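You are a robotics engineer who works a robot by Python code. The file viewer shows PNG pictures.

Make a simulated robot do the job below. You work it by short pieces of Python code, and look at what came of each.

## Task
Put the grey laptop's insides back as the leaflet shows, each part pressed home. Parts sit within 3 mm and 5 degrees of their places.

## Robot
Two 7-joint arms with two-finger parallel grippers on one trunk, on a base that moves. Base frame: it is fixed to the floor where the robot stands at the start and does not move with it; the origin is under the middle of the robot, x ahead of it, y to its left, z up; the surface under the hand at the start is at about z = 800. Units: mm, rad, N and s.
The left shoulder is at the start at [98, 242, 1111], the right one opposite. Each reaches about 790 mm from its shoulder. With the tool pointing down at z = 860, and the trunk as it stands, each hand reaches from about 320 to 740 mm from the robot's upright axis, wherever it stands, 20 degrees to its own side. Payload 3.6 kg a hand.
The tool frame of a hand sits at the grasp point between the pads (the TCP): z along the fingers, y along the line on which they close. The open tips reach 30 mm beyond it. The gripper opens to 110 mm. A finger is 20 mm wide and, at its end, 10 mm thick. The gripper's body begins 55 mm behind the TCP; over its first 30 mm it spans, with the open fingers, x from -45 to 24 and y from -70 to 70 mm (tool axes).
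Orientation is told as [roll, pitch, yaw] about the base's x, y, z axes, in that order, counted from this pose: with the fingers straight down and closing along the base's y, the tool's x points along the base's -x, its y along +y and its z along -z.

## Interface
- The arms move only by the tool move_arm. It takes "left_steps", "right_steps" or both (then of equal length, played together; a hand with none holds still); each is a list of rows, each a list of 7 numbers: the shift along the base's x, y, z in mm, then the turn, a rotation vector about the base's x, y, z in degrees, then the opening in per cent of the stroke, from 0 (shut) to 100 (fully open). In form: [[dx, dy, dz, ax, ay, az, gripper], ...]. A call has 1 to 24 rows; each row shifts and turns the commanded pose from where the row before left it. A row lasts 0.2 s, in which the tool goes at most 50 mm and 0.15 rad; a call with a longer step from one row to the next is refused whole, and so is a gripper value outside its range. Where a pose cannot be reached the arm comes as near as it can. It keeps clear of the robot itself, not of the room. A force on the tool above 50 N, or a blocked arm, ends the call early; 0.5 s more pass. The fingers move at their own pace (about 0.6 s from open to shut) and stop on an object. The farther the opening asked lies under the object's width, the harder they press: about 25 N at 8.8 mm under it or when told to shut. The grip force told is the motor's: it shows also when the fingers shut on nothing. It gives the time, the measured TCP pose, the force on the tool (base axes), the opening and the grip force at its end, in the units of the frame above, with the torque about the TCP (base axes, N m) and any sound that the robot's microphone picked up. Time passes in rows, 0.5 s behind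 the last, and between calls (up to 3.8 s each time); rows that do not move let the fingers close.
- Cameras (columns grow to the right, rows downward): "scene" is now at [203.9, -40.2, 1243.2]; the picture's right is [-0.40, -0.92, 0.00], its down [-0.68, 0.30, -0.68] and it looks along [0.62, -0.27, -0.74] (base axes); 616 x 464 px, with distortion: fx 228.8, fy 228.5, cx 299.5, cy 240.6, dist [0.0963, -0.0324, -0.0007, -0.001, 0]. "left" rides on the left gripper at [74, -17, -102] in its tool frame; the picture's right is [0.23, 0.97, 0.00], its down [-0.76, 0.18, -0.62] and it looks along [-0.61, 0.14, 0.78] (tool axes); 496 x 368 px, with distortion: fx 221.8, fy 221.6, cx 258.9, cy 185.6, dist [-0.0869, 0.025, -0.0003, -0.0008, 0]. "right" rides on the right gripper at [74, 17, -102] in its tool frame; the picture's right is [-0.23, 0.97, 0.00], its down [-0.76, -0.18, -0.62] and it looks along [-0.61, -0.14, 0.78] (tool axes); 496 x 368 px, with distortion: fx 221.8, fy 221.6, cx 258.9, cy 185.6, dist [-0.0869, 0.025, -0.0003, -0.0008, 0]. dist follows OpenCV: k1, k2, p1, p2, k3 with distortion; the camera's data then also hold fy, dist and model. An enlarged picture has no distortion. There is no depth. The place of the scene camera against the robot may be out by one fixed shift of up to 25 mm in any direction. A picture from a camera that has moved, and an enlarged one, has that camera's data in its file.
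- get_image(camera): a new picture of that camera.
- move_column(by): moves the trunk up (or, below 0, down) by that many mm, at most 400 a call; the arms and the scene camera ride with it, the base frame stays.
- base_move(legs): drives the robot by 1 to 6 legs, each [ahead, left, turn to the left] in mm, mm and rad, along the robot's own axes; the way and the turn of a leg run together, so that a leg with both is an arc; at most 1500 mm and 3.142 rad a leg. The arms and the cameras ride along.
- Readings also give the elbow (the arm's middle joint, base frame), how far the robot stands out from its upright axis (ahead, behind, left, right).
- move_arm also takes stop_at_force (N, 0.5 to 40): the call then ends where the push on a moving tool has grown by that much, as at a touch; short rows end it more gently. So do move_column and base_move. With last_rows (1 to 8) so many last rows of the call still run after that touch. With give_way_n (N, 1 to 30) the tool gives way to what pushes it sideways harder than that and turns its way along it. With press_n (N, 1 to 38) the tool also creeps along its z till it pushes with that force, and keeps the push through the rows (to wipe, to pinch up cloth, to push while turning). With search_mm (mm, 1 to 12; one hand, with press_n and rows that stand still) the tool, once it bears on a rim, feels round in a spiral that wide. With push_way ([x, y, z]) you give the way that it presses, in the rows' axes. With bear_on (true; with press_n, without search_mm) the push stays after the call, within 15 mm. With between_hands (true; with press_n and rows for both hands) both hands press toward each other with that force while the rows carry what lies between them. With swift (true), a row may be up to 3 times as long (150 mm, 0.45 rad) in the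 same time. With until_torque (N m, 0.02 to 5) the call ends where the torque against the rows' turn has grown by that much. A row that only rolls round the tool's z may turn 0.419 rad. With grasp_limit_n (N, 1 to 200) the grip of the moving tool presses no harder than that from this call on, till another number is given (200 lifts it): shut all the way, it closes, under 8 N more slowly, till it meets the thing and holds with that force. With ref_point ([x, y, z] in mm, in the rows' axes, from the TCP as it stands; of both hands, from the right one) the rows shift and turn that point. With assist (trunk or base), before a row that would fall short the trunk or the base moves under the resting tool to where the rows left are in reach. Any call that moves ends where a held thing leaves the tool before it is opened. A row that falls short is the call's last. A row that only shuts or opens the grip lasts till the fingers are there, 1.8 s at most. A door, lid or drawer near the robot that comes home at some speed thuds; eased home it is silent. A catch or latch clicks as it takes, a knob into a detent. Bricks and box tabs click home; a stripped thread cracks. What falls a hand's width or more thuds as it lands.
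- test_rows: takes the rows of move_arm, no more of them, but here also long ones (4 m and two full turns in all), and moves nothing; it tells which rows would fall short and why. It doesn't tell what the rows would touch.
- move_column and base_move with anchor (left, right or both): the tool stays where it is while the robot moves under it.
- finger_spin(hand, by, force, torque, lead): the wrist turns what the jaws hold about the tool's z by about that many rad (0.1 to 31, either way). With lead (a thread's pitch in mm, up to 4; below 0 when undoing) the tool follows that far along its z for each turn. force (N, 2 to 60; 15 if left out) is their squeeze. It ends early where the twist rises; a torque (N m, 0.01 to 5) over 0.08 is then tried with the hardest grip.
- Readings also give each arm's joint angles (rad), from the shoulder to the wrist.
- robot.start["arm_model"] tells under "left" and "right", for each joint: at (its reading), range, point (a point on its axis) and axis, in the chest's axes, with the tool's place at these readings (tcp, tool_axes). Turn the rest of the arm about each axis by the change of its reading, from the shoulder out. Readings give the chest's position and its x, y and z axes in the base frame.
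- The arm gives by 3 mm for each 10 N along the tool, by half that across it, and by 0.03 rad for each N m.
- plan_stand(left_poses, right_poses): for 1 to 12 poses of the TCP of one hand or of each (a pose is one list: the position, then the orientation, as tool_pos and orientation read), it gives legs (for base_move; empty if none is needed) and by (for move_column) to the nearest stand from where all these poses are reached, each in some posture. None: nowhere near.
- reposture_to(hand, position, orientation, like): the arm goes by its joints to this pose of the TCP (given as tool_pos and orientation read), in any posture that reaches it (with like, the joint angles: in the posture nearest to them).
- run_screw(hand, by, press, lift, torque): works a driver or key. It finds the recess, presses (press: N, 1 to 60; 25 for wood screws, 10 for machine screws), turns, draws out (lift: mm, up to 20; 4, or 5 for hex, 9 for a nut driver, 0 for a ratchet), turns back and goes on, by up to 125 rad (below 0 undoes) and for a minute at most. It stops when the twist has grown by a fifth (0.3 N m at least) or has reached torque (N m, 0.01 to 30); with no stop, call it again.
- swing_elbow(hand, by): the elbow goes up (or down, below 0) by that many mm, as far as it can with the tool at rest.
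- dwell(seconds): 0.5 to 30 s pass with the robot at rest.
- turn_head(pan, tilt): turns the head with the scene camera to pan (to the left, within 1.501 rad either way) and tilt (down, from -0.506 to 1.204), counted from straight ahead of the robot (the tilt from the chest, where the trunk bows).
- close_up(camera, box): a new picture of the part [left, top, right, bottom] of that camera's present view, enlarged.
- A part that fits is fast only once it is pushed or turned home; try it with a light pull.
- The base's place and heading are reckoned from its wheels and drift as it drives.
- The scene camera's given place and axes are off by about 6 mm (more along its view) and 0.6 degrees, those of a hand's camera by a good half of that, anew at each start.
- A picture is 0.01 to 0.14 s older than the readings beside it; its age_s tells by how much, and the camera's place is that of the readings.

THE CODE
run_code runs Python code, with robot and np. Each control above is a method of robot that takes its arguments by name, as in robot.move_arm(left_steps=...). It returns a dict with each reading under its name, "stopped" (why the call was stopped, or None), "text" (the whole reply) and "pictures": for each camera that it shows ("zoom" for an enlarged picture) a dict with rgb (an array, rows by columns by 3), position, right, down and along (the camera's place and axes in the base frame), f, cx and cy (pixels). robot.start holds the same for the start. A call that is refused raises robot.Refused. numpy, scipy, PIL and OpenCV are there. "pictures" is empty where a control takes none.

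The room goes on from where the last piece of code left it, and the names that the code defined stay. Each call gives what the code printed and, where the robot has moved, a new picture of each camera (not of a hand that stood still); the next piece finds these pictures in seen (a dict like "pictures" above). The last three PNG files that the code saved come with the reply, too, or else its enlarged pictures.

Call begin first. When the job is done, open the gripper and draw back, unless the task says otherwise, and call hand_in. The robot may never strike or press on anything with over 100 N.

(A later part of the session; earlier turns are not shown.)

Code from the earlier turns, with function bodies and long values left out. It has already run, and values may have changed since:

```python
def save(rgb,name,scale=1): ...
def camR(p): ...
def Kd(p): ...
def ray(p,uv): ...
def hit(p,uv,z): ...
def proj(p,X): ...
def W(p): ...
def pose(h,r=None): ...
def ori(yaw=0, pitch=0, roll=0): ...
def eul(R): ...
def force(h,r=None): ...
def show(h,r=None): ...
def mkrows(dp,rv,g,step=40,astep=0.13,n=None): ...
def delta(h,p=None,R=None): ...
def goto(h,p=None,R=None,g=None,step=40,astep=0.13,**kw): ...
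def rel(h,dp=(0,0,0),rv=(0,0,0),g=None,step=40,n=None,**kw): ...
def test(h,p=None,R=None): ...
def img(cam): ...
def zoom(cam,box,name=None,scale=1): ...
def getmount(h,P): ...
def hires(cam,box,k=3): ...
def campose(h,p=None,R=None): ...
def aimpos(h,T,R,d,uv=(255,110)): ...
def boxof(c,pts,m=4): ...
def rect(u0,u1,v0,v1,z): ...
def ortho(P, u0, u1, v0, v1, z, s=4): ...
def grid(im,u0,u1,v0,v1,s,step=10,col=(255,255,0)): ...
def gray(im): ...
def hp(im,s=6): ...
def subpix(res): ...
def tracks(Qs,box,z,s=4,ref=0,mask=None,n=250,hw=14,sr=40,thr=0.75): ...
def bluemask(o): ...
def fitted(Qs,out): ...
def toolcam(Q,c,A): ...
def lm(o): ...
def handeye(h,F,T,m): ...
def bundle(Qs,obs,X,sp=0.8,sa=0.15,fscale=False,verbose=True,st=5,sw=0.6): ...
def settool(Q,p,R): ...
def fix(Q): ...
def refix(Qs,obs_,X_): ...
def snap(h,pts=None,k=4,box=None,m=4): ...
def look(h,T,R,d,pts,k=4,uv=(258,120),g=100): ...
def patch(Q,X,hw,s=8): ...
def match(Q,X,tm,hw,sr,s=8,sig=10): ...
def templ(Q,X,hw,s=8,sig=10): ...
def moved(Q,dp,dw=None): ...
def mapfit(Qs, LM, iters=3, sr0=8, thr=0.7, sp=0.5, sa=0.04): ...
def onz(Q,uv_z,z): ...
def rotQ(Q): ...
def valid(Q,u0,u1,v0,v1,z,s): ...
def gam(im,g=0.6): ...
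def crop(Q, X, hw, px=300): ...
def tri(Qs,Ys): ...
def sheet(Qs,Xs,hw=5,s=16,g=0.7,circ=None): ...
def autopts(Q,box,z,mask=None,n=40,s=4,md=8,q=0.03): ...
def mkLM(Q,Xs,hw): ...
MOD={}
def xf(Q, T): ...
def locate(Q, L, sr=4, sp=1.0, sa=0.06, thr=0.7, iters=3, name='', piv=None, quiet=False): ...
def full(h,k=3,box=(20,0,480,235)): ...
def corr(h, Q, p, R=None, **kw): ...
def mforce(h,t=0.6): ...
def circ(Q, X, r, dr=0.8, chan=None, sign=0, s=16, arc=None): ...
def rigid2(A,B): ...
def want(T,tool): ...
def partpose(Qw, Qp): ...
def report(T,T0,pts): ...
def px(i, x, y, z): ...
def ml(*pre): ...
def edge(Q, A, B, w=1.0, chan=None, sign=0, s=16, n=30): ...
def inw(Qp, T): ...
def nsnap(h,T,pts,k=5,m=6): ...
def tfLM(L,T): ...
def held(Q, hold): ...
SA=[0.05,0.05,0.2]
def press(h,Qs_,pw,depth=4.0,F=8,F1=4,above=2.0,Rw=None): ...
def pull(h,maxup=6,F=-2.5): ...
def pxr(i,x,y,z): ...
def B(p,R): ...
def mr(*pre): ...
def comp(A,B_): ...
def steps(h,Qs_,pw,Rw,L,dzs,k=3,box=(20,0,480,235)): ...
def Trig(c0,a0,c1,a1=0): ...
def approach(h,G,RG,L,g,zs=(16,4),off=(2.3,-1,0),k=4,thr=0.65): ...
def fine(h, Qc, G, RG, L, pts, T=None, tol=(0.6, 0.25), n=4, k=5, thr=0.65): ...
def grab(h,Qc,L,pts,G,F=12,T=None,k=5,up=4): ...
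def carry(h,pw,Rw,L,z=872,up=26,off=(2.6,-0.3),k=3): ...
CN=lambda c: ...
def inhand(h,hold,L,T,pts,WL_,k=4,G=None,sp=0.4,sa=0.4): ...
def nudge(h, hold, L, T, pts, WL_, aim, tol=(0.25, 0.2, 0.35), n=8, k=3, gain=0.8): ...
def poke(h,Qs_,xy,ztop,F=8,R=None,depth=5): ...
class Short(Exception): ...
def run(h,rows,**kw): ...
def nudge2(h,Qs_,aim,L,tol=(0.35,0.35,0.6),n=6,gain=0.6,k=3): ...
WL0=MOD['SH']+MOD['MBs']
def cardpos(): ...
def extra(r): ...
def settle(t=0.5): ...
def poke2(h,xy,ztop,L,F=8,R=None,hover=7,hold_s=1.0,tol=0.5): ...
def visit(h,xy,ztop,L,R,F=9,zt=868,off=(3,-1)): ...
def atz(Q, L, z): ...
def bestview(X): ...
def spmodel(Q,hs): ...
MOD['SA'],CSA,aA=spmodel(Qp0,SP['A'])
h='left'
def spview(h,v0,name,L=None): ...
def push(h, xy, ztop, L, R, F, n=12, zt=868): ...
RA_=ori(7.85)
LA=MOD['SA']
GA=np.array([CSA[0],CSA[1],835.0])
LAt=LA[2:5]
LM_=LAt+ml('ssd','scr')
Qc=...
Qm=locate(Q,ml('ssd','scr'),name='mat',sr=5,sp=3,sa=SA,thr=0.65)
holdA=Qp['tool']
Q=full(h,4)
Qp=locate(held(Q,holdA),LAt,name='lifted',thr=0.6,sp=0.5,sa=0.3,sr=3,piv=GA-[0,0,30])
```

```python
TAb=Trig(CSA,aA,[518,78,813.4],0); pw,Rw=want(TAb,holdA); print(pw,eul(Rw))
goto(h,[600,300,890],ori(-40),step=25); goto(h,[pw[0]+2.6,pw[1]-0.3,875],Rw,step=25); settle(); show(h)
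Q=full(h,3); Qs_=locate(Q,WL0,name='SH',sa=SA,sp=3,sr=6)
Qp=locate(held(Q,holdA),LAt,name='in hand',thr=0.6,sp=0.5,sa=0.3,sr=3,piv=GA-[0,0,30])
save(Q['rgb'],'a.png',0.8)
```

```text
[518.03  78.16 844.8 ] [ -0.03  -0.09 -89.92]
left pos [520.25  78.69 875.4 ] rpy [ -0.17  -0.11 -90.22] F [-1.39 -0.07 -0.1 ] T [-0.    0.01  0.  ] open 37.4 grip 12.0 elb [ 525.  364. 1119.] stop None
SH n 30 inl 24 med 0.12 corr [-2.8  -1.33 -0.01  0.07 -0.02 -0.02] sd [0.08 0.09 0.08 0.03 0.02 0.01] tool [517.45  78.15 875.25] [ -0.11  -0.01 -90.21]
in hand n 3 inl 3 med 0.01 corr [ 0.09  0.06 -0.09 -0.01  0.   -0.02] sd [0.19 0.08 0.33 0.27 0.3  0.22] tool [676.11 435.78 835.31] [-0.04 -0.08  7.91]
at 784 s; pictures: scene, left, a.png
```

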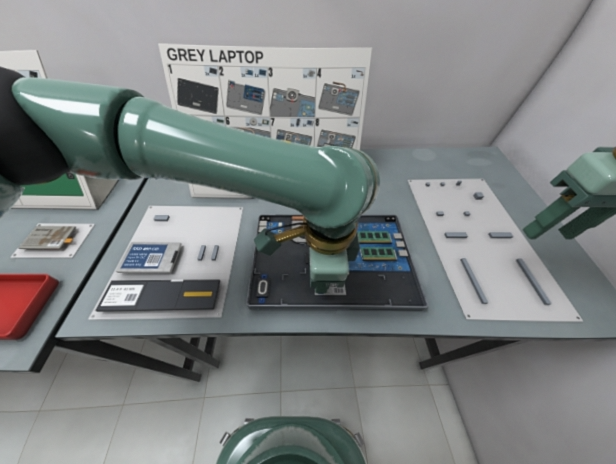

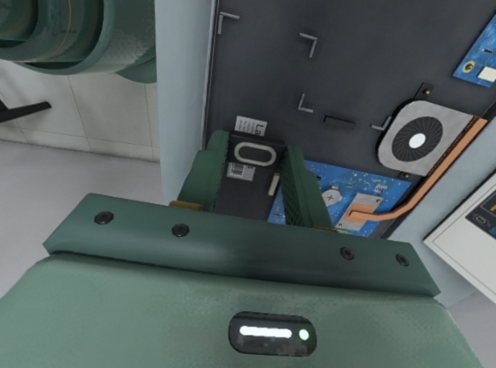

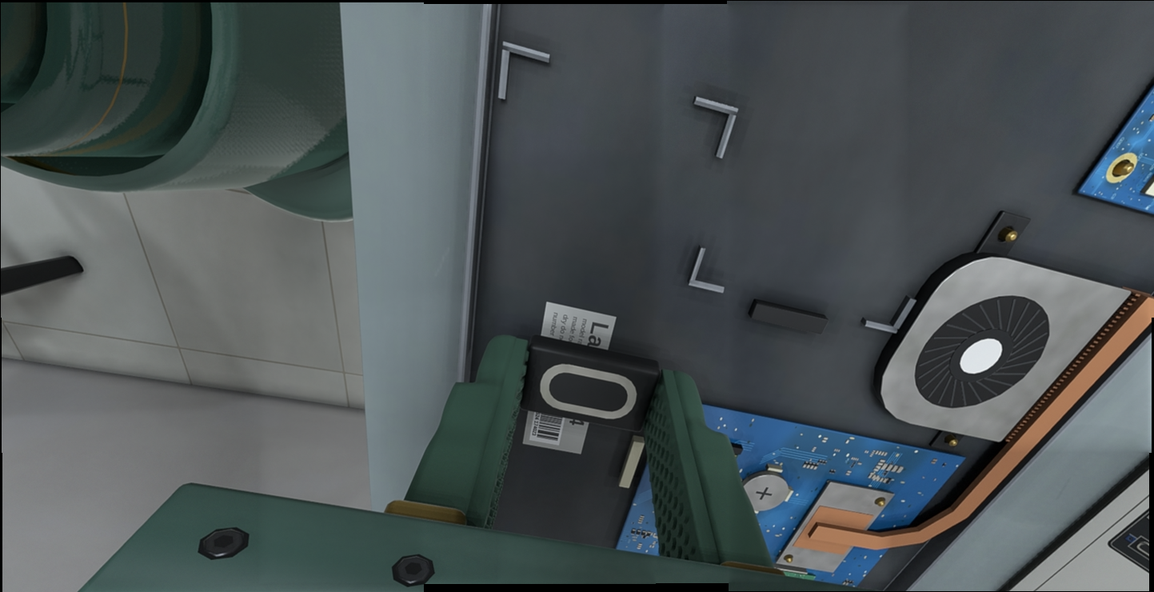

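```python
Q,Qs_=steps(h,Qs_,pw,Rw,WL0,(10,2.5))
r=rel(h,[0,0,-(Qs_['tool'][0][2]-pw[2])-0.8],n=10,stop_at_force=2); print(mforce(h)); show(h)
Q=full(h,3); Qs_=locate(Q,WL0,name='SH',sa=SA,sp=3,sr=6)
assert Qs_['tool'][0][2]<pw[2]+0.7
rel(h,g=41,n=5); rel(h,[0,0,16],n=8); settle(); show(h)
Q=full(h,4); Qs_=locate(Q,WL0,name='SH',sa=SA,sp=3,sr=6)
save(Q['rgb'],'a.png',0.8)
```

```text
corr [  0.58   0.01 -20.45] [-0.08 -0.08  0.29]
SH n 23 inl 20 med 0.08 corr [-2.6  -1.34  0.16  0.03  0.04 -0.04] sd [0.09 0.1  0.08 0.04 0.03 0.02] tool [518.04  77.84 855.32] [ -0.12   0.01 -89.7 ]
   err [ 0.01 -0.32 10.51]
corr [-0.01  0.32 -8.01] [-0.09 -0.08 -0.22]
SH n 21 inl 18 med 0.08 corr [-2.99 -0.85  0.8   0.03  0.04 -0.06] sd [0.09 0.1  0.08 0.04 0.03 0.02] tool [517.82  78.89 848.  ] [ -0.21  -0.49 -90.16]
   err [-0.2   0.73  3.2 ]
[-0.32  0.18  1.29]
left pos [521.32  79.72 843.9 ] rpy [ -0.06  -0.52 -90.1 ] F [-0.01  0.76  1.  ] T [-0.01 -0.03  0.  ] open 37.4 grip 12.2 elb [ 528.  364. 1096.] stop None
SH n 23 inl 19 med 0.09 corr [-2.56 -1.03  0.65  0.04  0.04 -0.02] sd [0.08 0.09 0.08 0.03 0.03 0.02] tool [518.4   78.69 844.45] [ -0.15  -0.45 -90.17]
left pos [521.49  77.38 860.6 ] rpy [ -0.17  -0.4  -90.1 ] F [-0.64  1.68 -0.5 ] T [-0.    0.01  0.02] open 45.6 grip 0.0 elb [ 527.  362. 1108.] stop None
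SH n 25 inl 21 med 0.09 corr [-2.96 -0.25 -0.26 -0.02 -0.01 -0.03] sd [0.09 0.1  0.08 0.03 0.03 0.02] tool [518.4   78.12 860.19] [ -0.12  -0.42 -90.17]
at 795 s; pictures: scene, left, a.png
```

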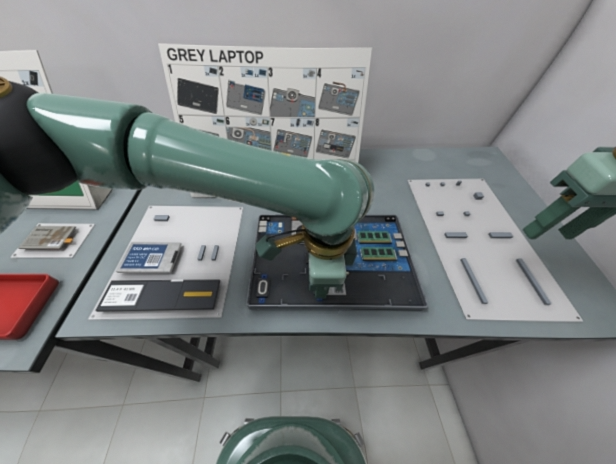

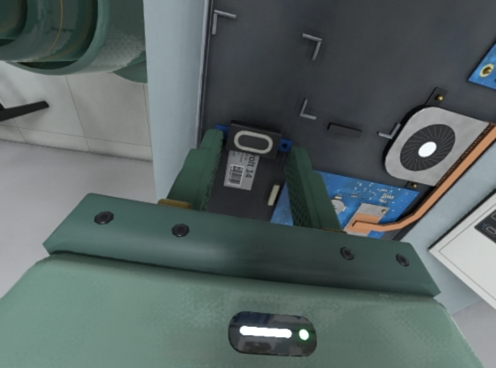

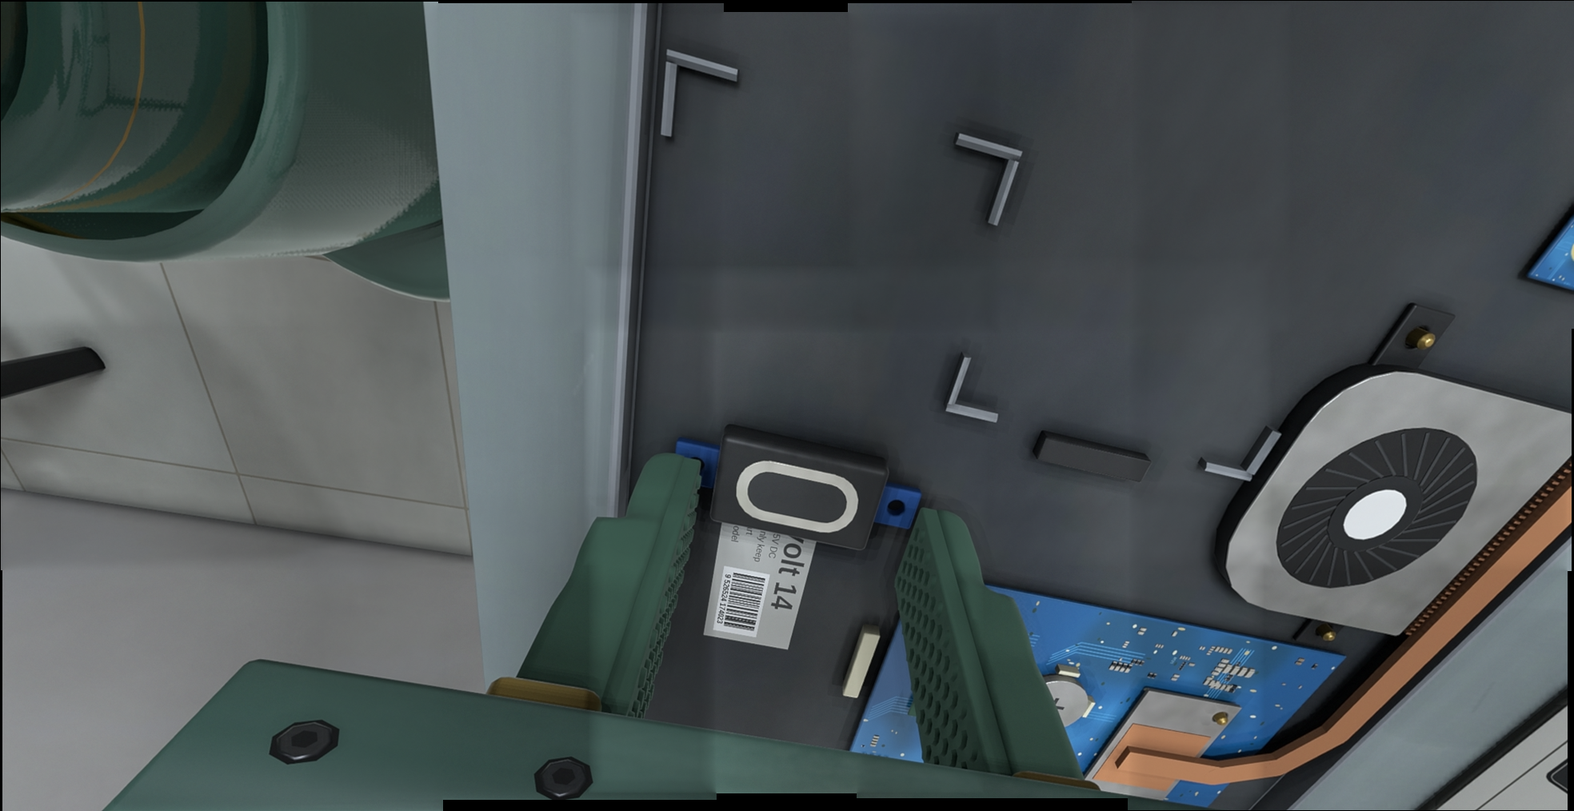

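```python
rel(h,[0,0,40],step=10); goto(h,[580,400,930],ori(-90),step=30); show(h)
h='right'; R0=ori(0)
goto(h,[540,-80,920],R0,g=32,step=30); goto(h,[521,77,900],R0,step=25); goto(h,[521,77,866],R0,step=10); settle(); show(h)
Q=full(h,4); Qs_=locate(Q,WL0,name='SH',sa=SA,sp=3,sr=6)
Z=snap(h,np.array([[550,95,811],[550,62,811],[486,95,820],[486,62,820]],float),k=6,m=4)
Z2=dict(Z); Z2.update(position=Qs_['position'],right=Qs_['right'],down=Qs_['down'],along=Qs_['along'])
save(np.hstack([grid(ortho(Z2,484,554,58,98,z,14),484,554,58,98,14,step=5) for z in (813.4,819.5)]),'b.png')
save(Q['rgb'],'a.png',0.8)
```

```text
left pos [578.51 400.84 928.8 ] rpy [ -0.17  -0.23 -90.16] F [-0.06 -0.36  0.6 ] T [ 0.03 -0.01  0.01] open 45.6 grip 0.1 elb [ 402.  628. 1132.] stop None
right pos [522.08  75.56 867.6 ] rpy [ 0.34  0.11 -0.15] F [ 0.68  0.19 -0.5 ] T [ 0.01 -0.01  0.  ] open 34.9 grip 0.0 elb [ 506. -192. 1167.] stop None
SH n 28 inl 20 med 0.07 corr [-2.99 -0.25 -0.07 -0.05  0.    0.17] sd [0.09 0.06 0.07 0.02 0.03 0.01] tool [518.85  75.86 867.15] [ 0.33  0.16 -0.03]
at 805 s; pictures: scene, right, left, b.png, a.png
```

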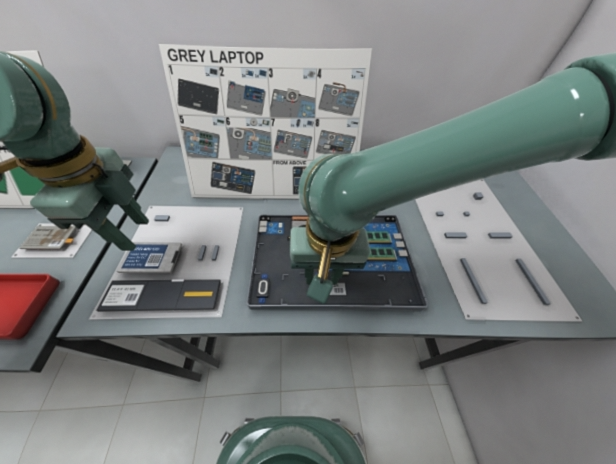

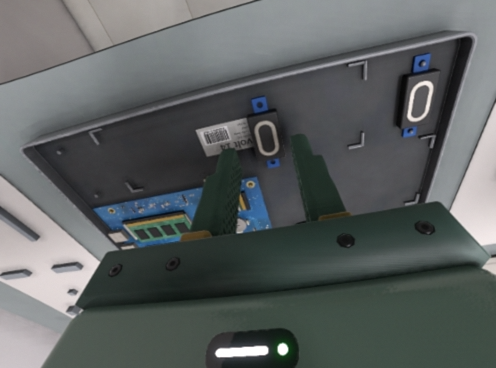

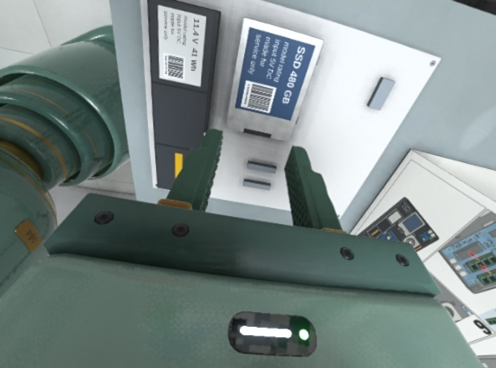

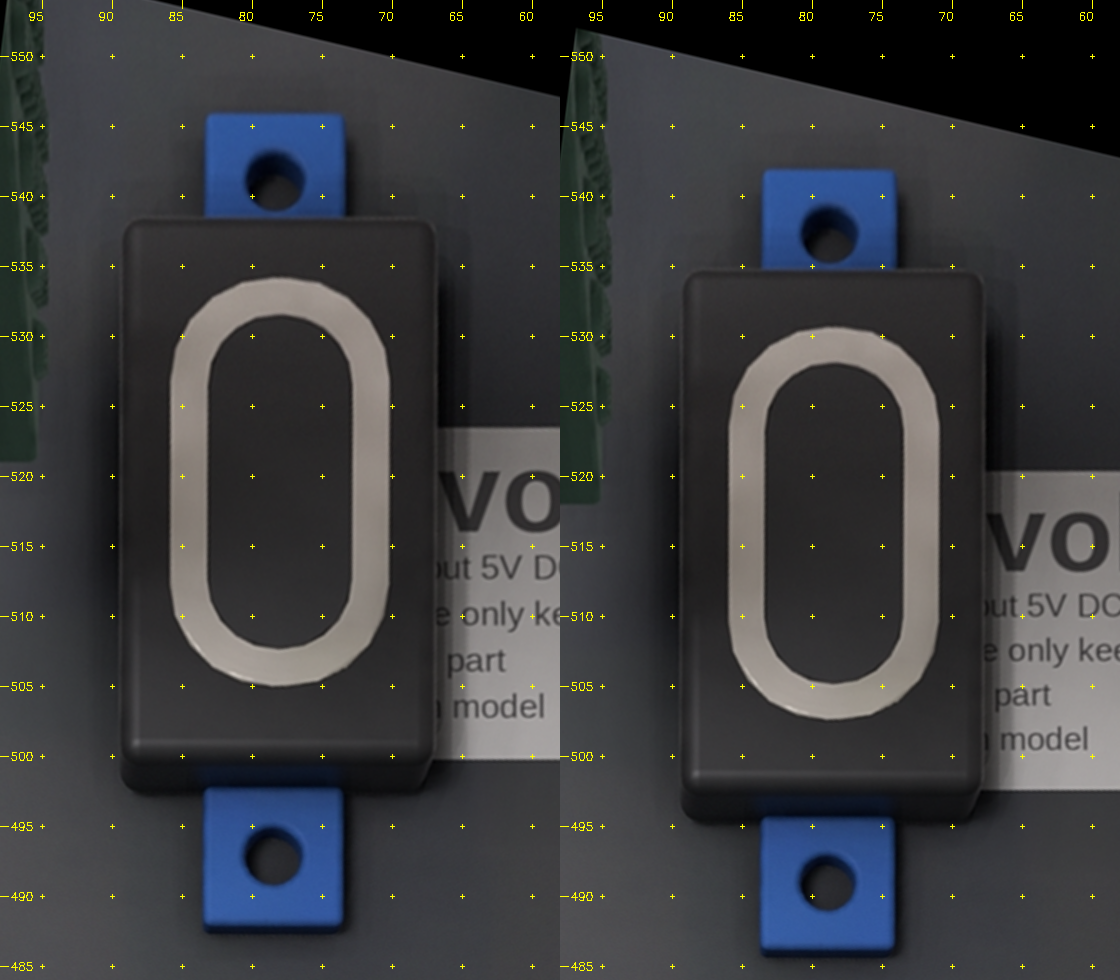

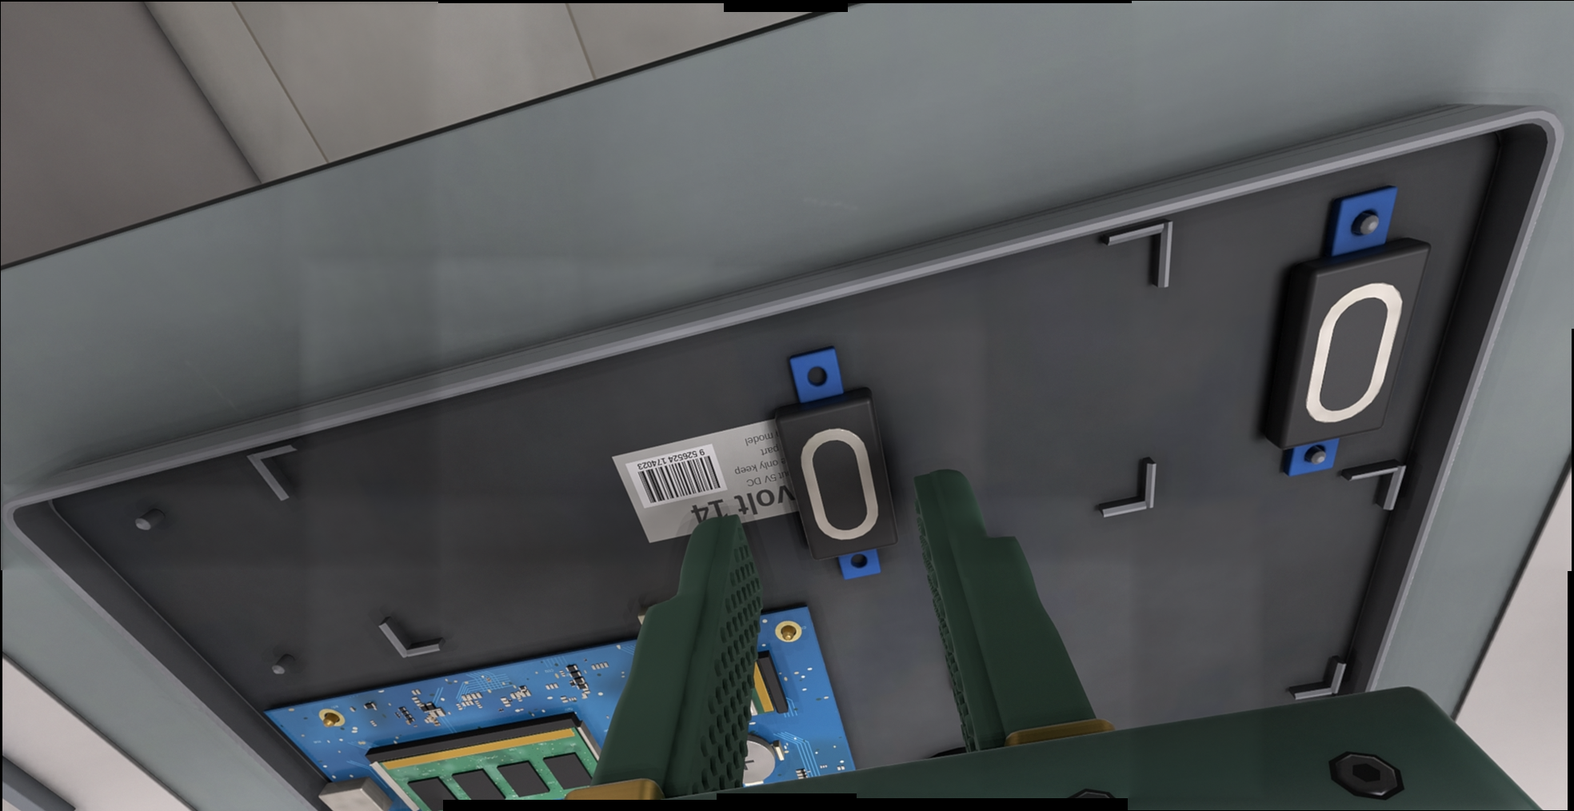

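```python
hs=[]
for X in ([541.1,78.4,813.4],[492.9,78.5,813.4]):
    c,r_,e=circ(Z2,X,2.1,dr=0.6,chan=[-1,0,1],sign=1); print(c,r_,e); hs.append(c)
LA2,CA2,aA2=spmodel(Z2,np.array(hs)); print(CA2,aA2,np.linalg.norm(hs[0]-hs[1]))
G=np.array([CA2[0],CA2[1],843.6]); RG=ori(aA2)
for dz in (8,2.5,0):
    corr(h,Qs_,G+[0,0,dz],RG,step=3 if dz>5 else 1,stop_at_force=3); settle()
    Q=full(h,3); Qs_=locate(Q,WL0,name='SH',sa=SA,sp=3,sr=6)
Qs_=nudge2(h,Qs_,G,WL0,tol=(0.8,0.6,0.6),n=3)
print(mforce(h))
r=rel(h,g=0,n=8,grasp_limit_n=15); print(mforce(h)); show(h)
Q=full(h,4); Qm=locate(Q,WL0,name='SH',sr=5,sp=3,sa=SA)
Qp=locate(Qm,LA2,name='closed',sr=3,sp=[1,1,0.05],sa=[0.02,0.02,1],thr=0.6,piv=G-[0,0,30]); holdA=Qp['tool']
r=rel(h,[0,0,4],n=6); print(mforce(h,1.0)); show(h)
Q=full(h,4); Qp=locate(held(Q,holdA),LA2,name='lifted',thr=0.6,sp=0.5,sa=0.3,sr=3,piv=G-[0,0,30])
save(Q['rgb'],'a.png',0.8)
```

```text
[541.08  78.39 813.4 ] 2.0985893239507605 0.019633236168975277
[492.88  78.55 813.4 ] 2.059391813749827 0.020801578638761198
[516.98  78.47 813.4 ] -0.18836683827346162 48.19659927752372
corr [ -1.87   2.61 -15.55] [-0.33 -0.16 -0.15]
SH n 24 inl 17 med 0.07 corr [-3.37 -0.47  1.01 -0.01  0.01  0.13] sd [0.1  0.07 0.08 0.02 0.04 0.02] tool [516.88  78.74 851.79] [-0.2  -0.33 -0.05]
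corr [ 0.1  -0.28 -5.69] [ 0.2   0.33 -0.13]
SH n 22 inl 16 med 0.05 corr [-2.8  -0.17  1.53  0.03  0.02  0.15] sd [0.1  0.07 0.08 0.02 0.04 0.01] tool [516.9   79.09 846.4 ] [-0.22  0.16 -0.07]
corr [ 0.08 -0.62 -2.8 ] [ 0.22 -0.16 -0.12]
SH n 17 inl 12 med 0.08 corr [-3.02 -0.2   1.32  0.01  0.01  0.06] sd [0.1  0.1  0.08 0.03 0.04 0.02] tool [516.82  77.82 843.44] [ 0.33  0.3  -0.06]
  to go [0.17 0.65 0.16]
  to go [0.11 0.61 0.05]
  to go [-0.35 -0.5   0.57]
[0.02 0.3  0.12]
[ 0.18 -0.02  0.45]
right pos [520.72  80.1  843.  ] rpy [ 0.23 -0.11 -0.15] F [-0.05 -0.13 -0.1 ] T [-0.03 -0.01  0.01] open 21.0 grip 14.6 elb [ 507. -184. 1154.] stop None
SH n 19 inl 12 med 0.11 corr [-3.51 -0.6   0.97  0.06  0.09  0.15] sd [0.09 0.09 0.08 0.02 0.04 0.02] tool [516.57  79.2  843.26] [ 0.33 -0.02 -0.04]
closed n 9 inl 9 med 0.07 corr [ 0.38 -0.74 -0.02  0.    0.   -0.03] sd [0.04 0.03 0.05 0.02 0.02 0.08] tool [516.95  78.45 843.24] [ 0.33 -0.01 -0.08]
[-0.3  -0.06 -0.21]
right pos [519.89  79.73 846.2 ] rpy [ 0.23 -0.11 -0.15] F [ 0.03 -1.3   0.  ] T [ 0.03 -0.02  0.01] open 21.0 grip 14.1 elb [ 507. -188. 1154.] stop None
lifted n 9 inl 8 med 0.05 corr [ 0.12 -0.03 -0.26  0.05  0.21  0.02] sd [0.16 0.04 0.26 0.25 0.17 0.07] tool [517.18  78.4  842.97] [ 0.38  0.2  -0.06]
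at 818 s; pictures: scene, right, a.png
```

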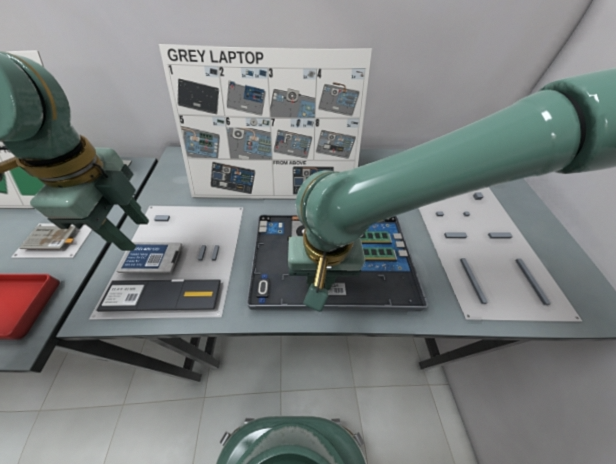

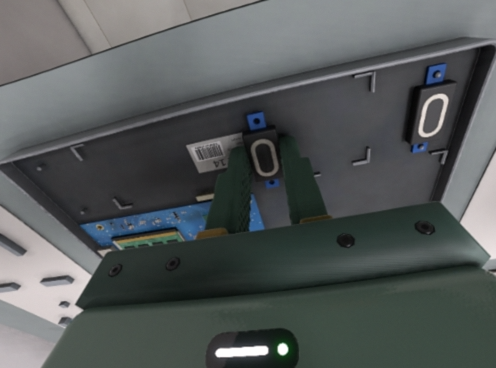

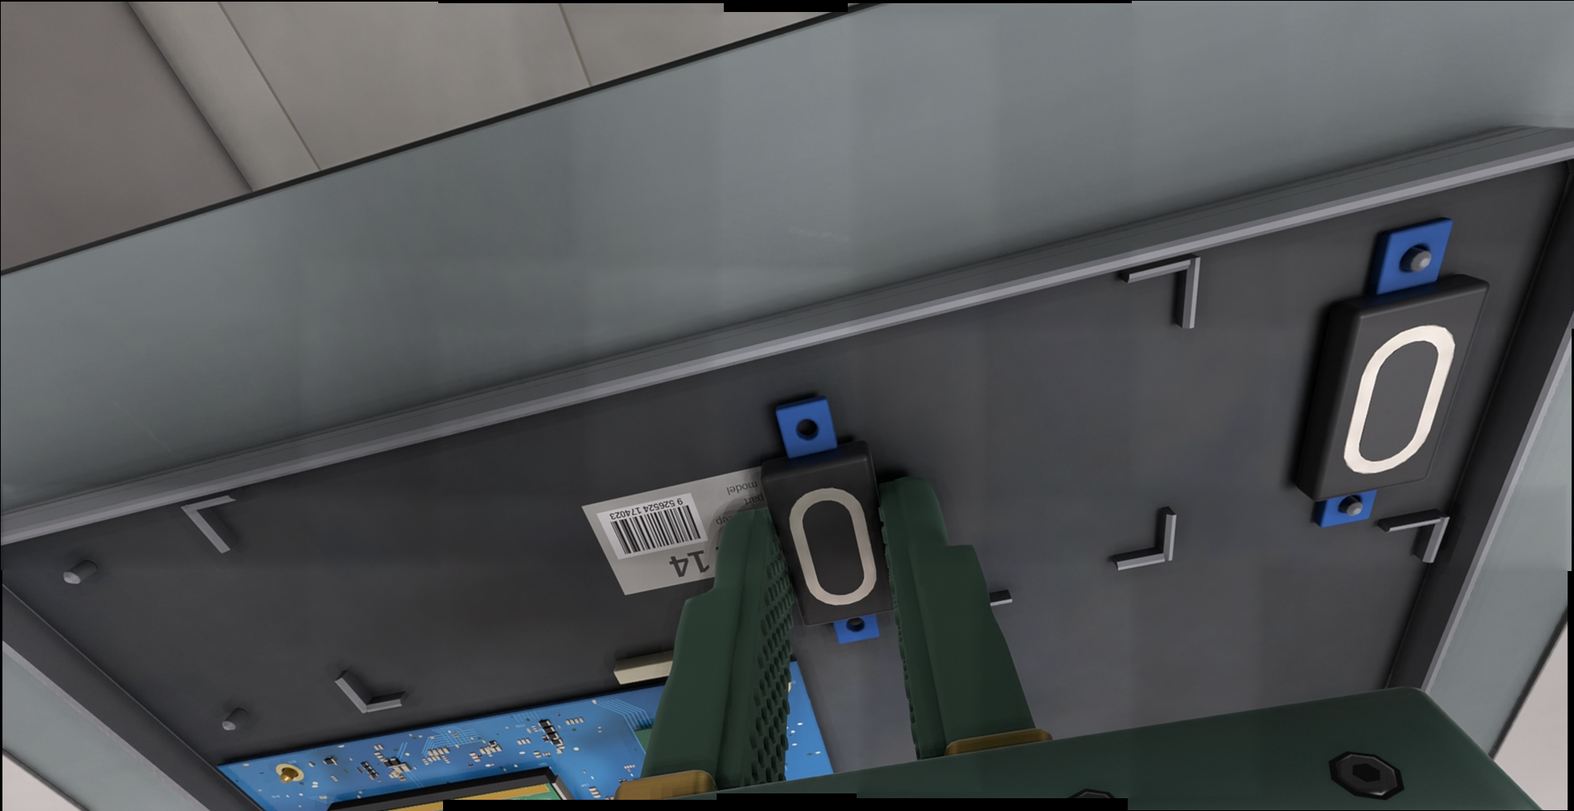

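```python
TSA=Trig(CA2,aA2,[512.4,-88.45,813.4],0); pw,Rw=want(TSA,holdA); print(pw,eul(Rw))
Q,Qs_=carry(h,pw,Rw,WL0,z=870,up=20,off=(3,0))
Q,Qs_=steps(h,Qs_,pw,Rw,WL0,(12,7))
Qs_=nudge2(h,Qs_,pw+[0,0,7],WL0,tol=(0.4,0.4,0.8),n=4)
ptsS=[[536.4,-88.45,813.4],[488.4,-88.45,813.4]]; ptsM=np.array(hs)
Q,Qs_,Qp,Tp=inhand(h,holdA,LA2,TSA,ptsM,WL0)
save(Q['rgb'],'a.png',0.8)
```

```text
[512.36 -88.47 843.24] [ 0.33 -0.01  0.11]
right pos [515.3  -87.75 871.  ] rpy [ 0.34 -0.11 -0.09] F [ 0.57 -0.29  0.  ] T [ 0.03 -0.03  0.  ] open 21.0 grip 15.2 elb [ 412. -342. 1155.] stop None
SH n 36 inl 25 med 0.15 corr [-2.52 -0.36  0.79  0.04  0.07  0.06] sd [0.1  0.11 0.1  0.03 0.03 0.02] tool [512.13 -88.14 872.08] [ 0.34 -0.   -0.08]
corr [  0.24  -0.33 -16.84] [-0.01 -0.01  0.19]
SH n 27 inl 18 med 0.09 corr [-2.56  0.12  0.86 -0.03  0.06  0.12] sd [0.12 0.14 0.1  0.03 0.04 0.03] tool [512.85 -89.06 855.36] [ 0.29 -0.01 -0.01]
   err [ 0.49 -0.6  12.13]
corr [-0.49  0.6  -5.13] [ 0.04 -0.    0.12]
SH n 24 inl 16 med 0.09 corr [-2.55 -0.25  0.93 -0.03  0.05  0.2 ] sd [0.13 0.14 0.1  0.03 0.04 0.03] tool [512.31 -87.77 850.16] [0.27 0.05 0.51]
   err [-0.06  0.7   6.93]
  to go [ 0.06 -0.7   0.07]
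  to go [ 0.08 -0.69  0.05]
  to go [ 0.55  0.32 -0.45]
  to go [0.08 0.24 0.08]
SH n 24 inl 16 med 0.07 corr [-3.83 -0.14  0.83 -0.02  0.07  0.2 ] sd [0.13 0.14 0.09 0.03 0.04 0.03] tool [512.26 -88.75 850.14] [0.28 0.04 0.51]
part n 9 inl 8 med 0.04 corr [ 0.06 -0.04 -0.17 -0.04  0.28  0.05] sd [0.14 0.04 0.23 0.29 0.18 0.07] tool [517.15  78.43 843.07] [ 0.3   0.26 -0.03]
  off [[-0.19, -0.12, 7.16], [-0.19, -0.42, 6.97]] rot [-0.01 -0.23  0.36]
at 829 s; pictures: scene, right, a.png
```

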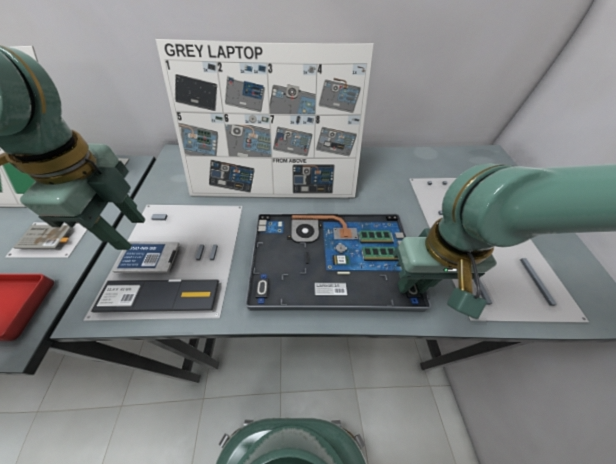

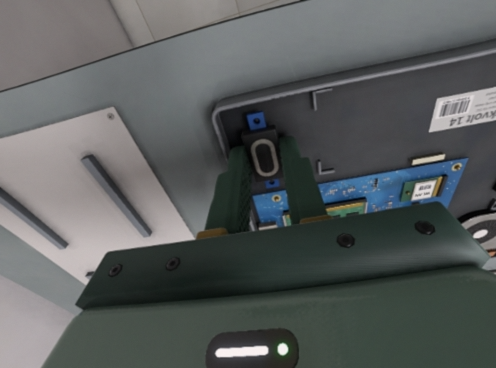

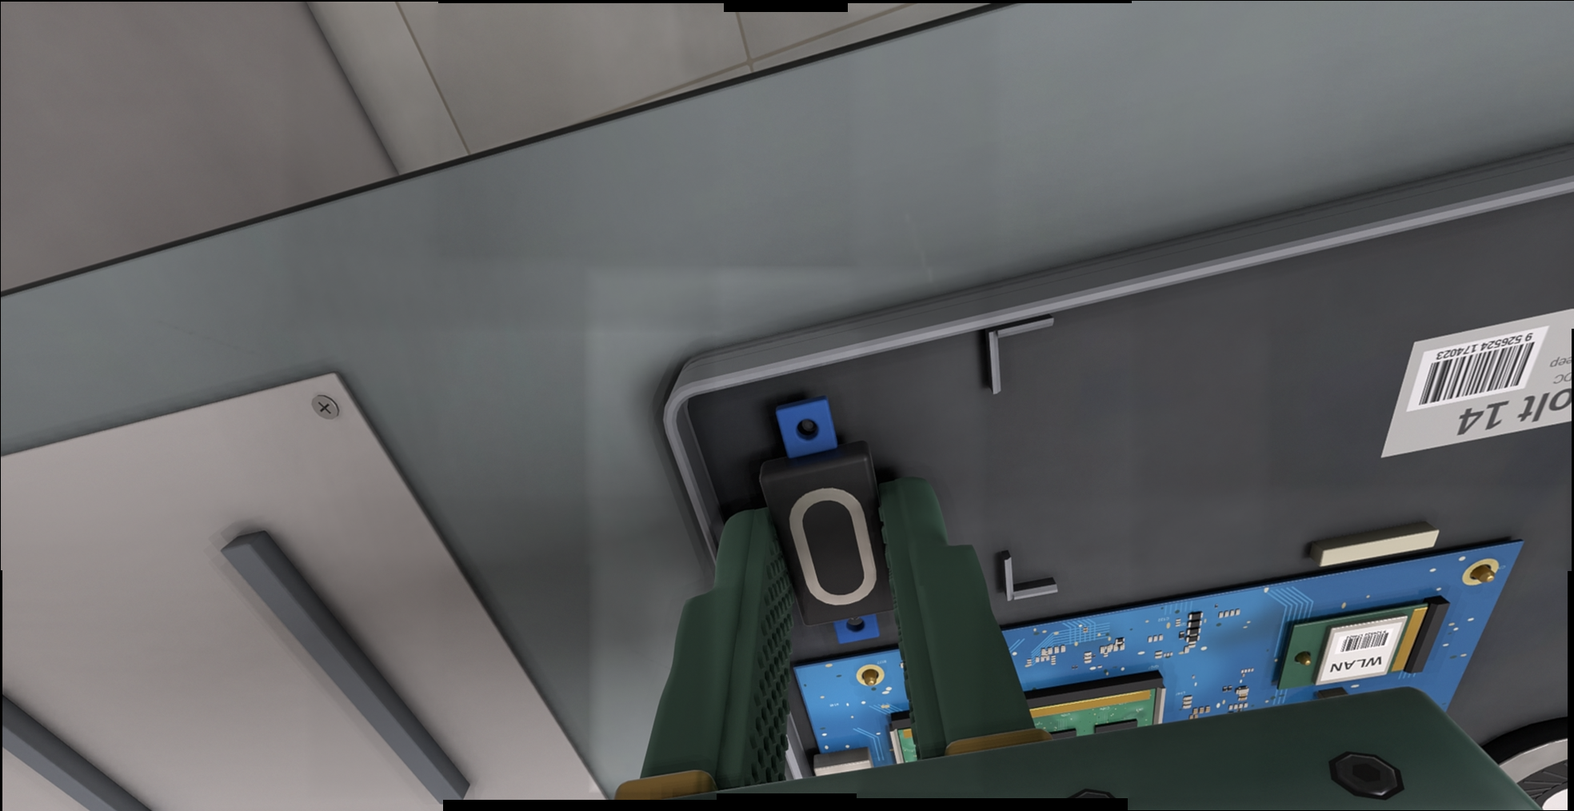

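```python
r=corr(h,Qs_,pw+[0.1,0,2.0],None,step=0.4,stop_at_force=3); print(mforce(h))
Q,Qs_,Qp,Tp=inhand(h,holdA,LA2,TSA,ptsM,WL0)
if not r['stopped']:
    r=rel(h,[0,0,-6],n=20,stop_at_force=8); print(mforce(h)); show(h)
    Q,Qs_,Qp,Tp=inhand(h,holdA,LA2,TSA,ptsM,WL0,sp=1.0)
save(Q['rgb'],'a.png',0.8)
```

```text
corr [ 0.2   0.28 -4.9 ] [0. 0. 0.]
[1.14 0.22 0.07]
SH n 21 inl 15 med 0.06 corr [-3.09 -0.04  1.04 -0.03  0.01  0.21] sd [0.13 0.15 0.1  0.04 0.04 0.03] tool [512.46 -88.72 844.77] [ 0.31 -0.05  0.54]
part n 7 inl 7 med 0.03 corr [ 0.11 -0.04 -0.22  0.01  0.24  0.02] sd [0.14 0.04 0.24 0.3  0.18 0.07] tool [517.18  78.41 843.01] [ 0.34  0.23 -0.05]
  off [[0.0, -0.07, 1.87], [0.0, -0.41, 1.64]] rot [-0.04 -0.28  0.4 ]
  >> 836.4 stopped in row 19 (right hand): the force on the tool changed by as much as was asked
[0.34 0.12 1.22]
right pos [516.53 -89.28 842.6 ] rpy [ 0.23 -0.11  0.31] F [ 0.19 -0.68  1.2 ] T [-0.05 -0.    0.01] open 21.0 grip 14.8 elb [ 416. -338. 1142.] stop None
SH n 21 inl 14 med 0.07 corr [-3.82  0.25  1.09  0.02  0.03  0.19] sd [0.12 0.14 0.1  0.03 0.04 0.03] tool [512.37 -88.38 843.09] [ 0.23 -0.08  0.48]
part n 7 inl 7 med 0.03 corr [ 0.05 -0.01 -0.16  0.06  0.19  0.02] sd [0.15 0.04 0.26 0.29 0.2  0.07] tool [517.1   78.41 843.07] [ 0.39  0.17 -0.05]
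  off [[-0.01, 0.2, 0.12], [-0.01, -0.09, -0.09]] rot [-0.15 -0.25  0.34]
at 837 s; pictures: scene, right, a.png
```

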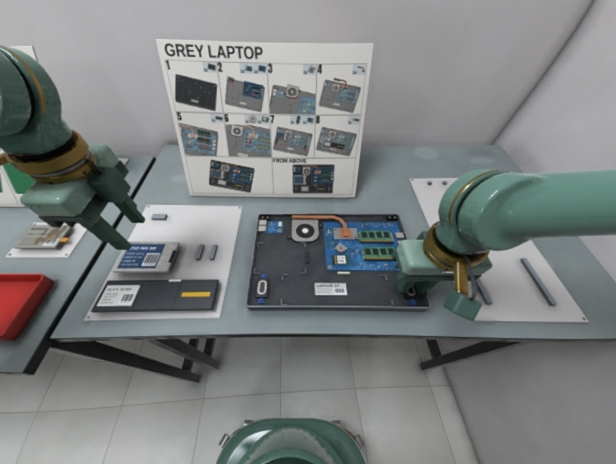

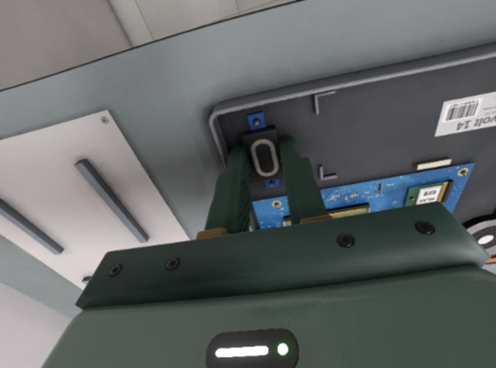

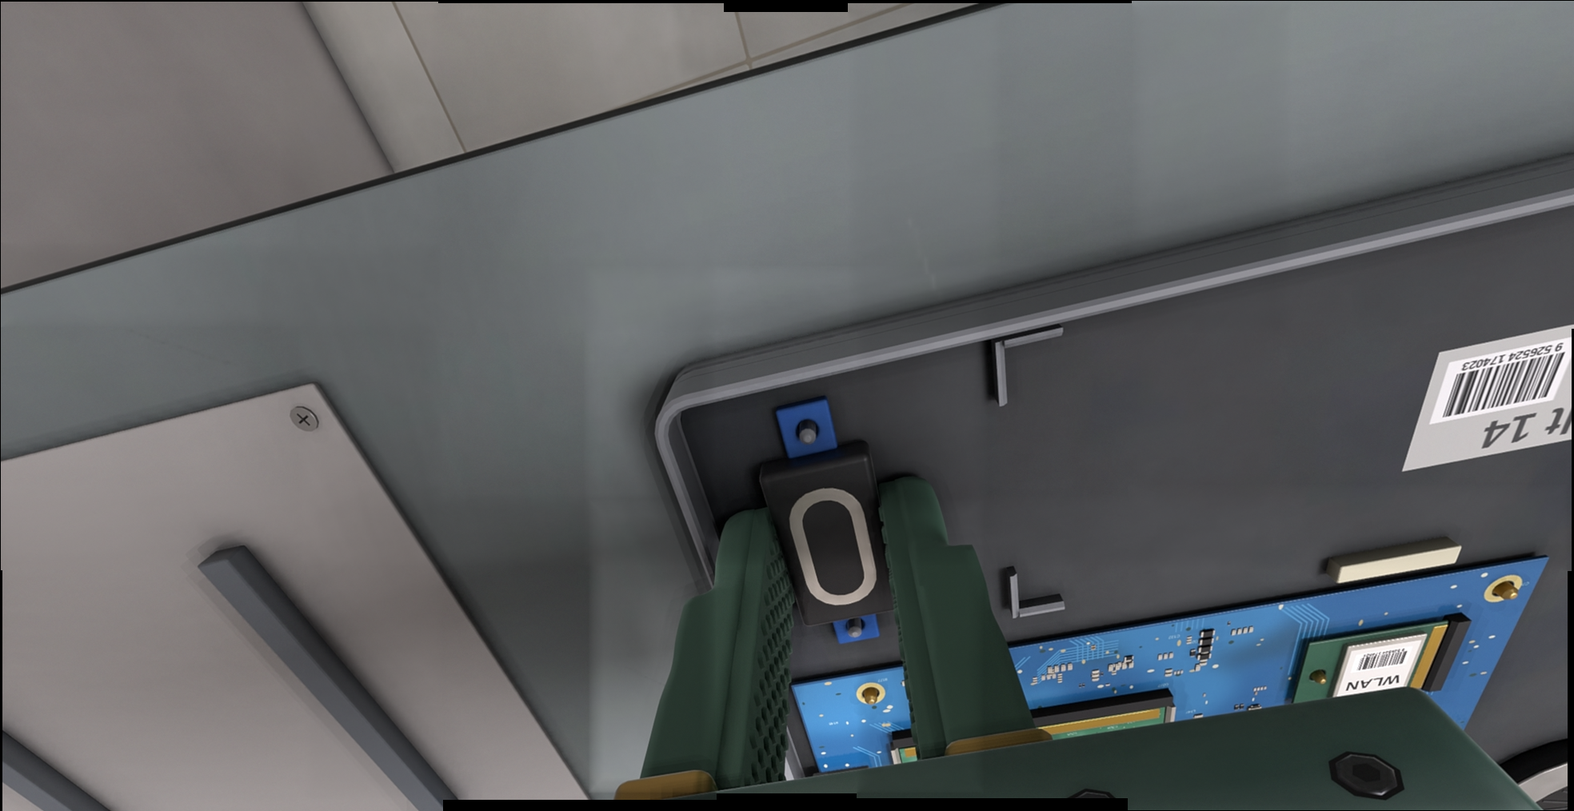

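```python
r=rel(h,[0,0,0],n=10,press_n=11); print(r[h+'_mean force']); print(mforce(h))
Q,Qs_,Qp,Tp=inhand(h,holdA,LA2,TSA,ptsM,WL0,sp=1.0)
for i in range(4):
    r=rel(h,[0,0,1.5],n=3); f=mforce(h); print(f)
    Q,Qs_,Qp,Tp=inhand(h,holdA,LA2,TSA,ptsM,WL0,sp=1.0)
    if f[2]<-2 or Qs_['tool'][0][2]>pw[2]+1.5: break
```

```text
[0.08, -1.72, 9.85]
[ 0.7  -1.64 11.97]
SH n 20 inl 13 med 0.05 corr [-3.16  0.47  0.75 -0.02  0.02  0.17] sd [0.13 0.15 0.1  0.03 0.04 0.03] tool [512.35 -88.37 843.  ] [ 0.23 -0.17  0.51]
part n 7 inl 7 med 0.03 corr [ 0.05 -0.   -0.18  0.05  0.11  0.02] sd [0.15 0.04 0.26 0.29 0.2  0.07] tool [517.05  78.43 843.06] [ 0.38  0.1  -0.06]
  off [[0.02, 0.21, 0.05], [0.02, -0.12, -0.17]] rot [-0.15 -0.27  0.39]
[ 1.03 -0.93  6.28]
SH n 21 inl 14 med 0.06 corr [-3.15  0.45  0.76 -0.01  0.02  0.16] sd [0.13 0.15 0.1  0.03 0.04 0.03] tool [512.61 -88.32 843.  ] [ 0.25 -0.17  0.5 ]
part n 7 inl 7 med 0.03 corr [ 0.05 -0.01 -0.18  0.06  0.09  0.02] sd [0.15 0.04 0.26 0.29 0.2  0.07] tool [517.05  78.42 843.05] [ 0.39  0.08 -0.06]
  off [[0.28, 0.26, 0.06], [0.28, -0.05, -0.16]] rot [-0.14 -0.26  0.37]
[ 0.76 -0.16  1.42]
SH n 21 inl 14 med 0.06 corr [-3.18  0.46  0.81 -0.01  0.03  0.16] sd [0.13 0.14 0.1  0.03 0.04 0.03] tool [512.34 -88.34 843.02] [ 0.26 -0.16  0.5 ]
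part n 7 inl 7 med 0.03 corr [ 0.05 -0.01 -0.18  0.06  0.1   0.02] sd [0.15 0.04 0.26 0.29 0.19 0.07] tool [517.05  78.41 843.06] [ 0.39  0.09 -0.05]
  off [[0.0, 0.25, 0.06], [0.0, -0.05, -0.14]] rot [-0.13 -0.24  0.36]
[ 1.61 -0.27 -0.64]
SH n 21 inl 15 med 0.05 corr [-3.19  0.46  0.76 -0.01  0.01  0.16] sd [0.13 0.15 0.1  0.04 0.04 0.03] tool [512.37 -88.35 843.43] [ 0.26 -0.1   0.51]
part n 7 inl 7 med 0.03 corr [ 0.13 -0.02 -0.31  0.07  0.05  0.02] sd [0.16 0.04 0.27 0.29 0.2  0.07] tool [517.11  78.4  842.93] [ 0.4   0.04 -0.06]
  off [[-0.08, 0.26, 0.57], [-0.08, -0.06, 0.45]] rot [-0.13 -0.14  0.38]
[ 1.86  0.3  -0.47]
SH n 21 inl 15 med 0.06 corr [-2.95  0.3   1.17 -0.03  0.01  0.18] sd [0.13 0.15 0.09 0.03 0.04 0.03] tool [512.46 -88.42 845.08] [ 0.31 -0.07  0.55]
part n 7 inl 7 med 0.03 corr [ 0.19 -0.05 -0.39 -0.02  0.05  0.03] sd [0.19 0.04 0.31 0.3  0.2  0.08] tool [517.16  78.42 842.85] [ 0.31  0.03 -0.04]
  off [[-0.06, 0.25, 2.28], [-0.06, -0.09, 2.19]] rot [ 0.  -0.1  0.4]
at 845 s; pictures: scene, 4366_zoom.png, 4367_zoom.png, 4368_zoom.png
```

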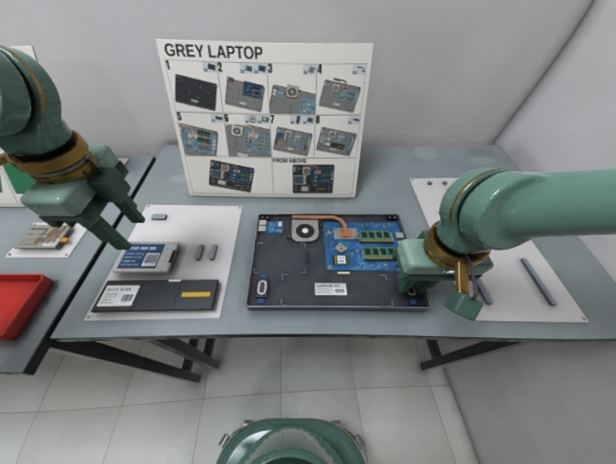

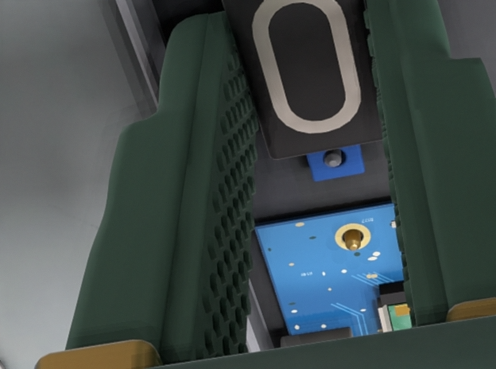

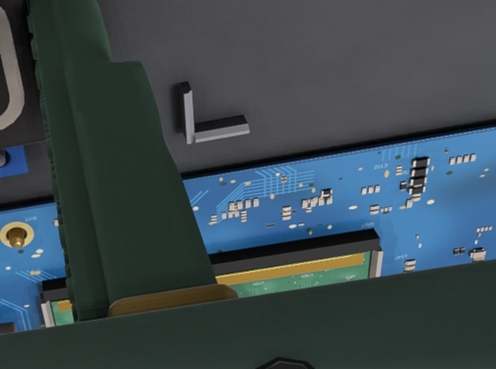

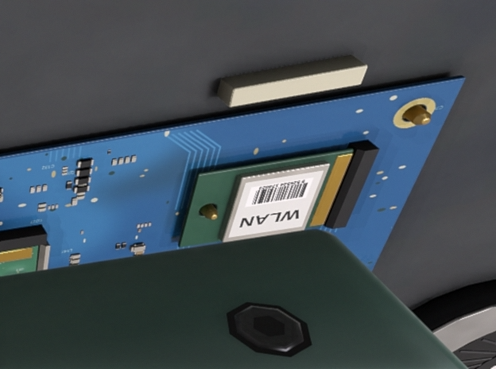

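```python
rel(h,[0,0,8],n=12,stop_at_force=3); rel(h,[0,0,30],step=8)
p=pose(h)[0]
goto(h,p,ori(90)); goto(h,p,ori(179.9)); settle(); show(h)
TSA2=Trig(CA2,aA2,[512.4,-88.45,813.4],180); pw2,Rw2=want(TSA2,holdA); print(pw2,eul(Rw2))
Q=full(h,3); Qs_=locate(Q,WL0,name='SH',sa=SA,sp=3,sr=6)
save(Q['rgb'],'a.png',0.8)
```

```text
right pos [516.57 -89.38 880.3 ] rpy [   0.29   -0.17 -179.89] F [ 0.08 -0.18 -0.1 ] T [-0.01 -0.01 -0.02] open 21.0 grip 15.1 elb [ 403. -356. 1107.] stop None
[512.44 -88.43 843.24] [   0.33   -0.01 -179.89]
SH n 39 inl 31 med 0.08 corr [-3.75 -0.68  0.51  0.11  0.11  0.14] sd [0.11 0.09 0.09 0.03 0.03 0.01] tool [512.96 -89.74 881.46] [   0.17   -0.25 -179.84]
at 856 s; pictures: scene, right, a.png
```

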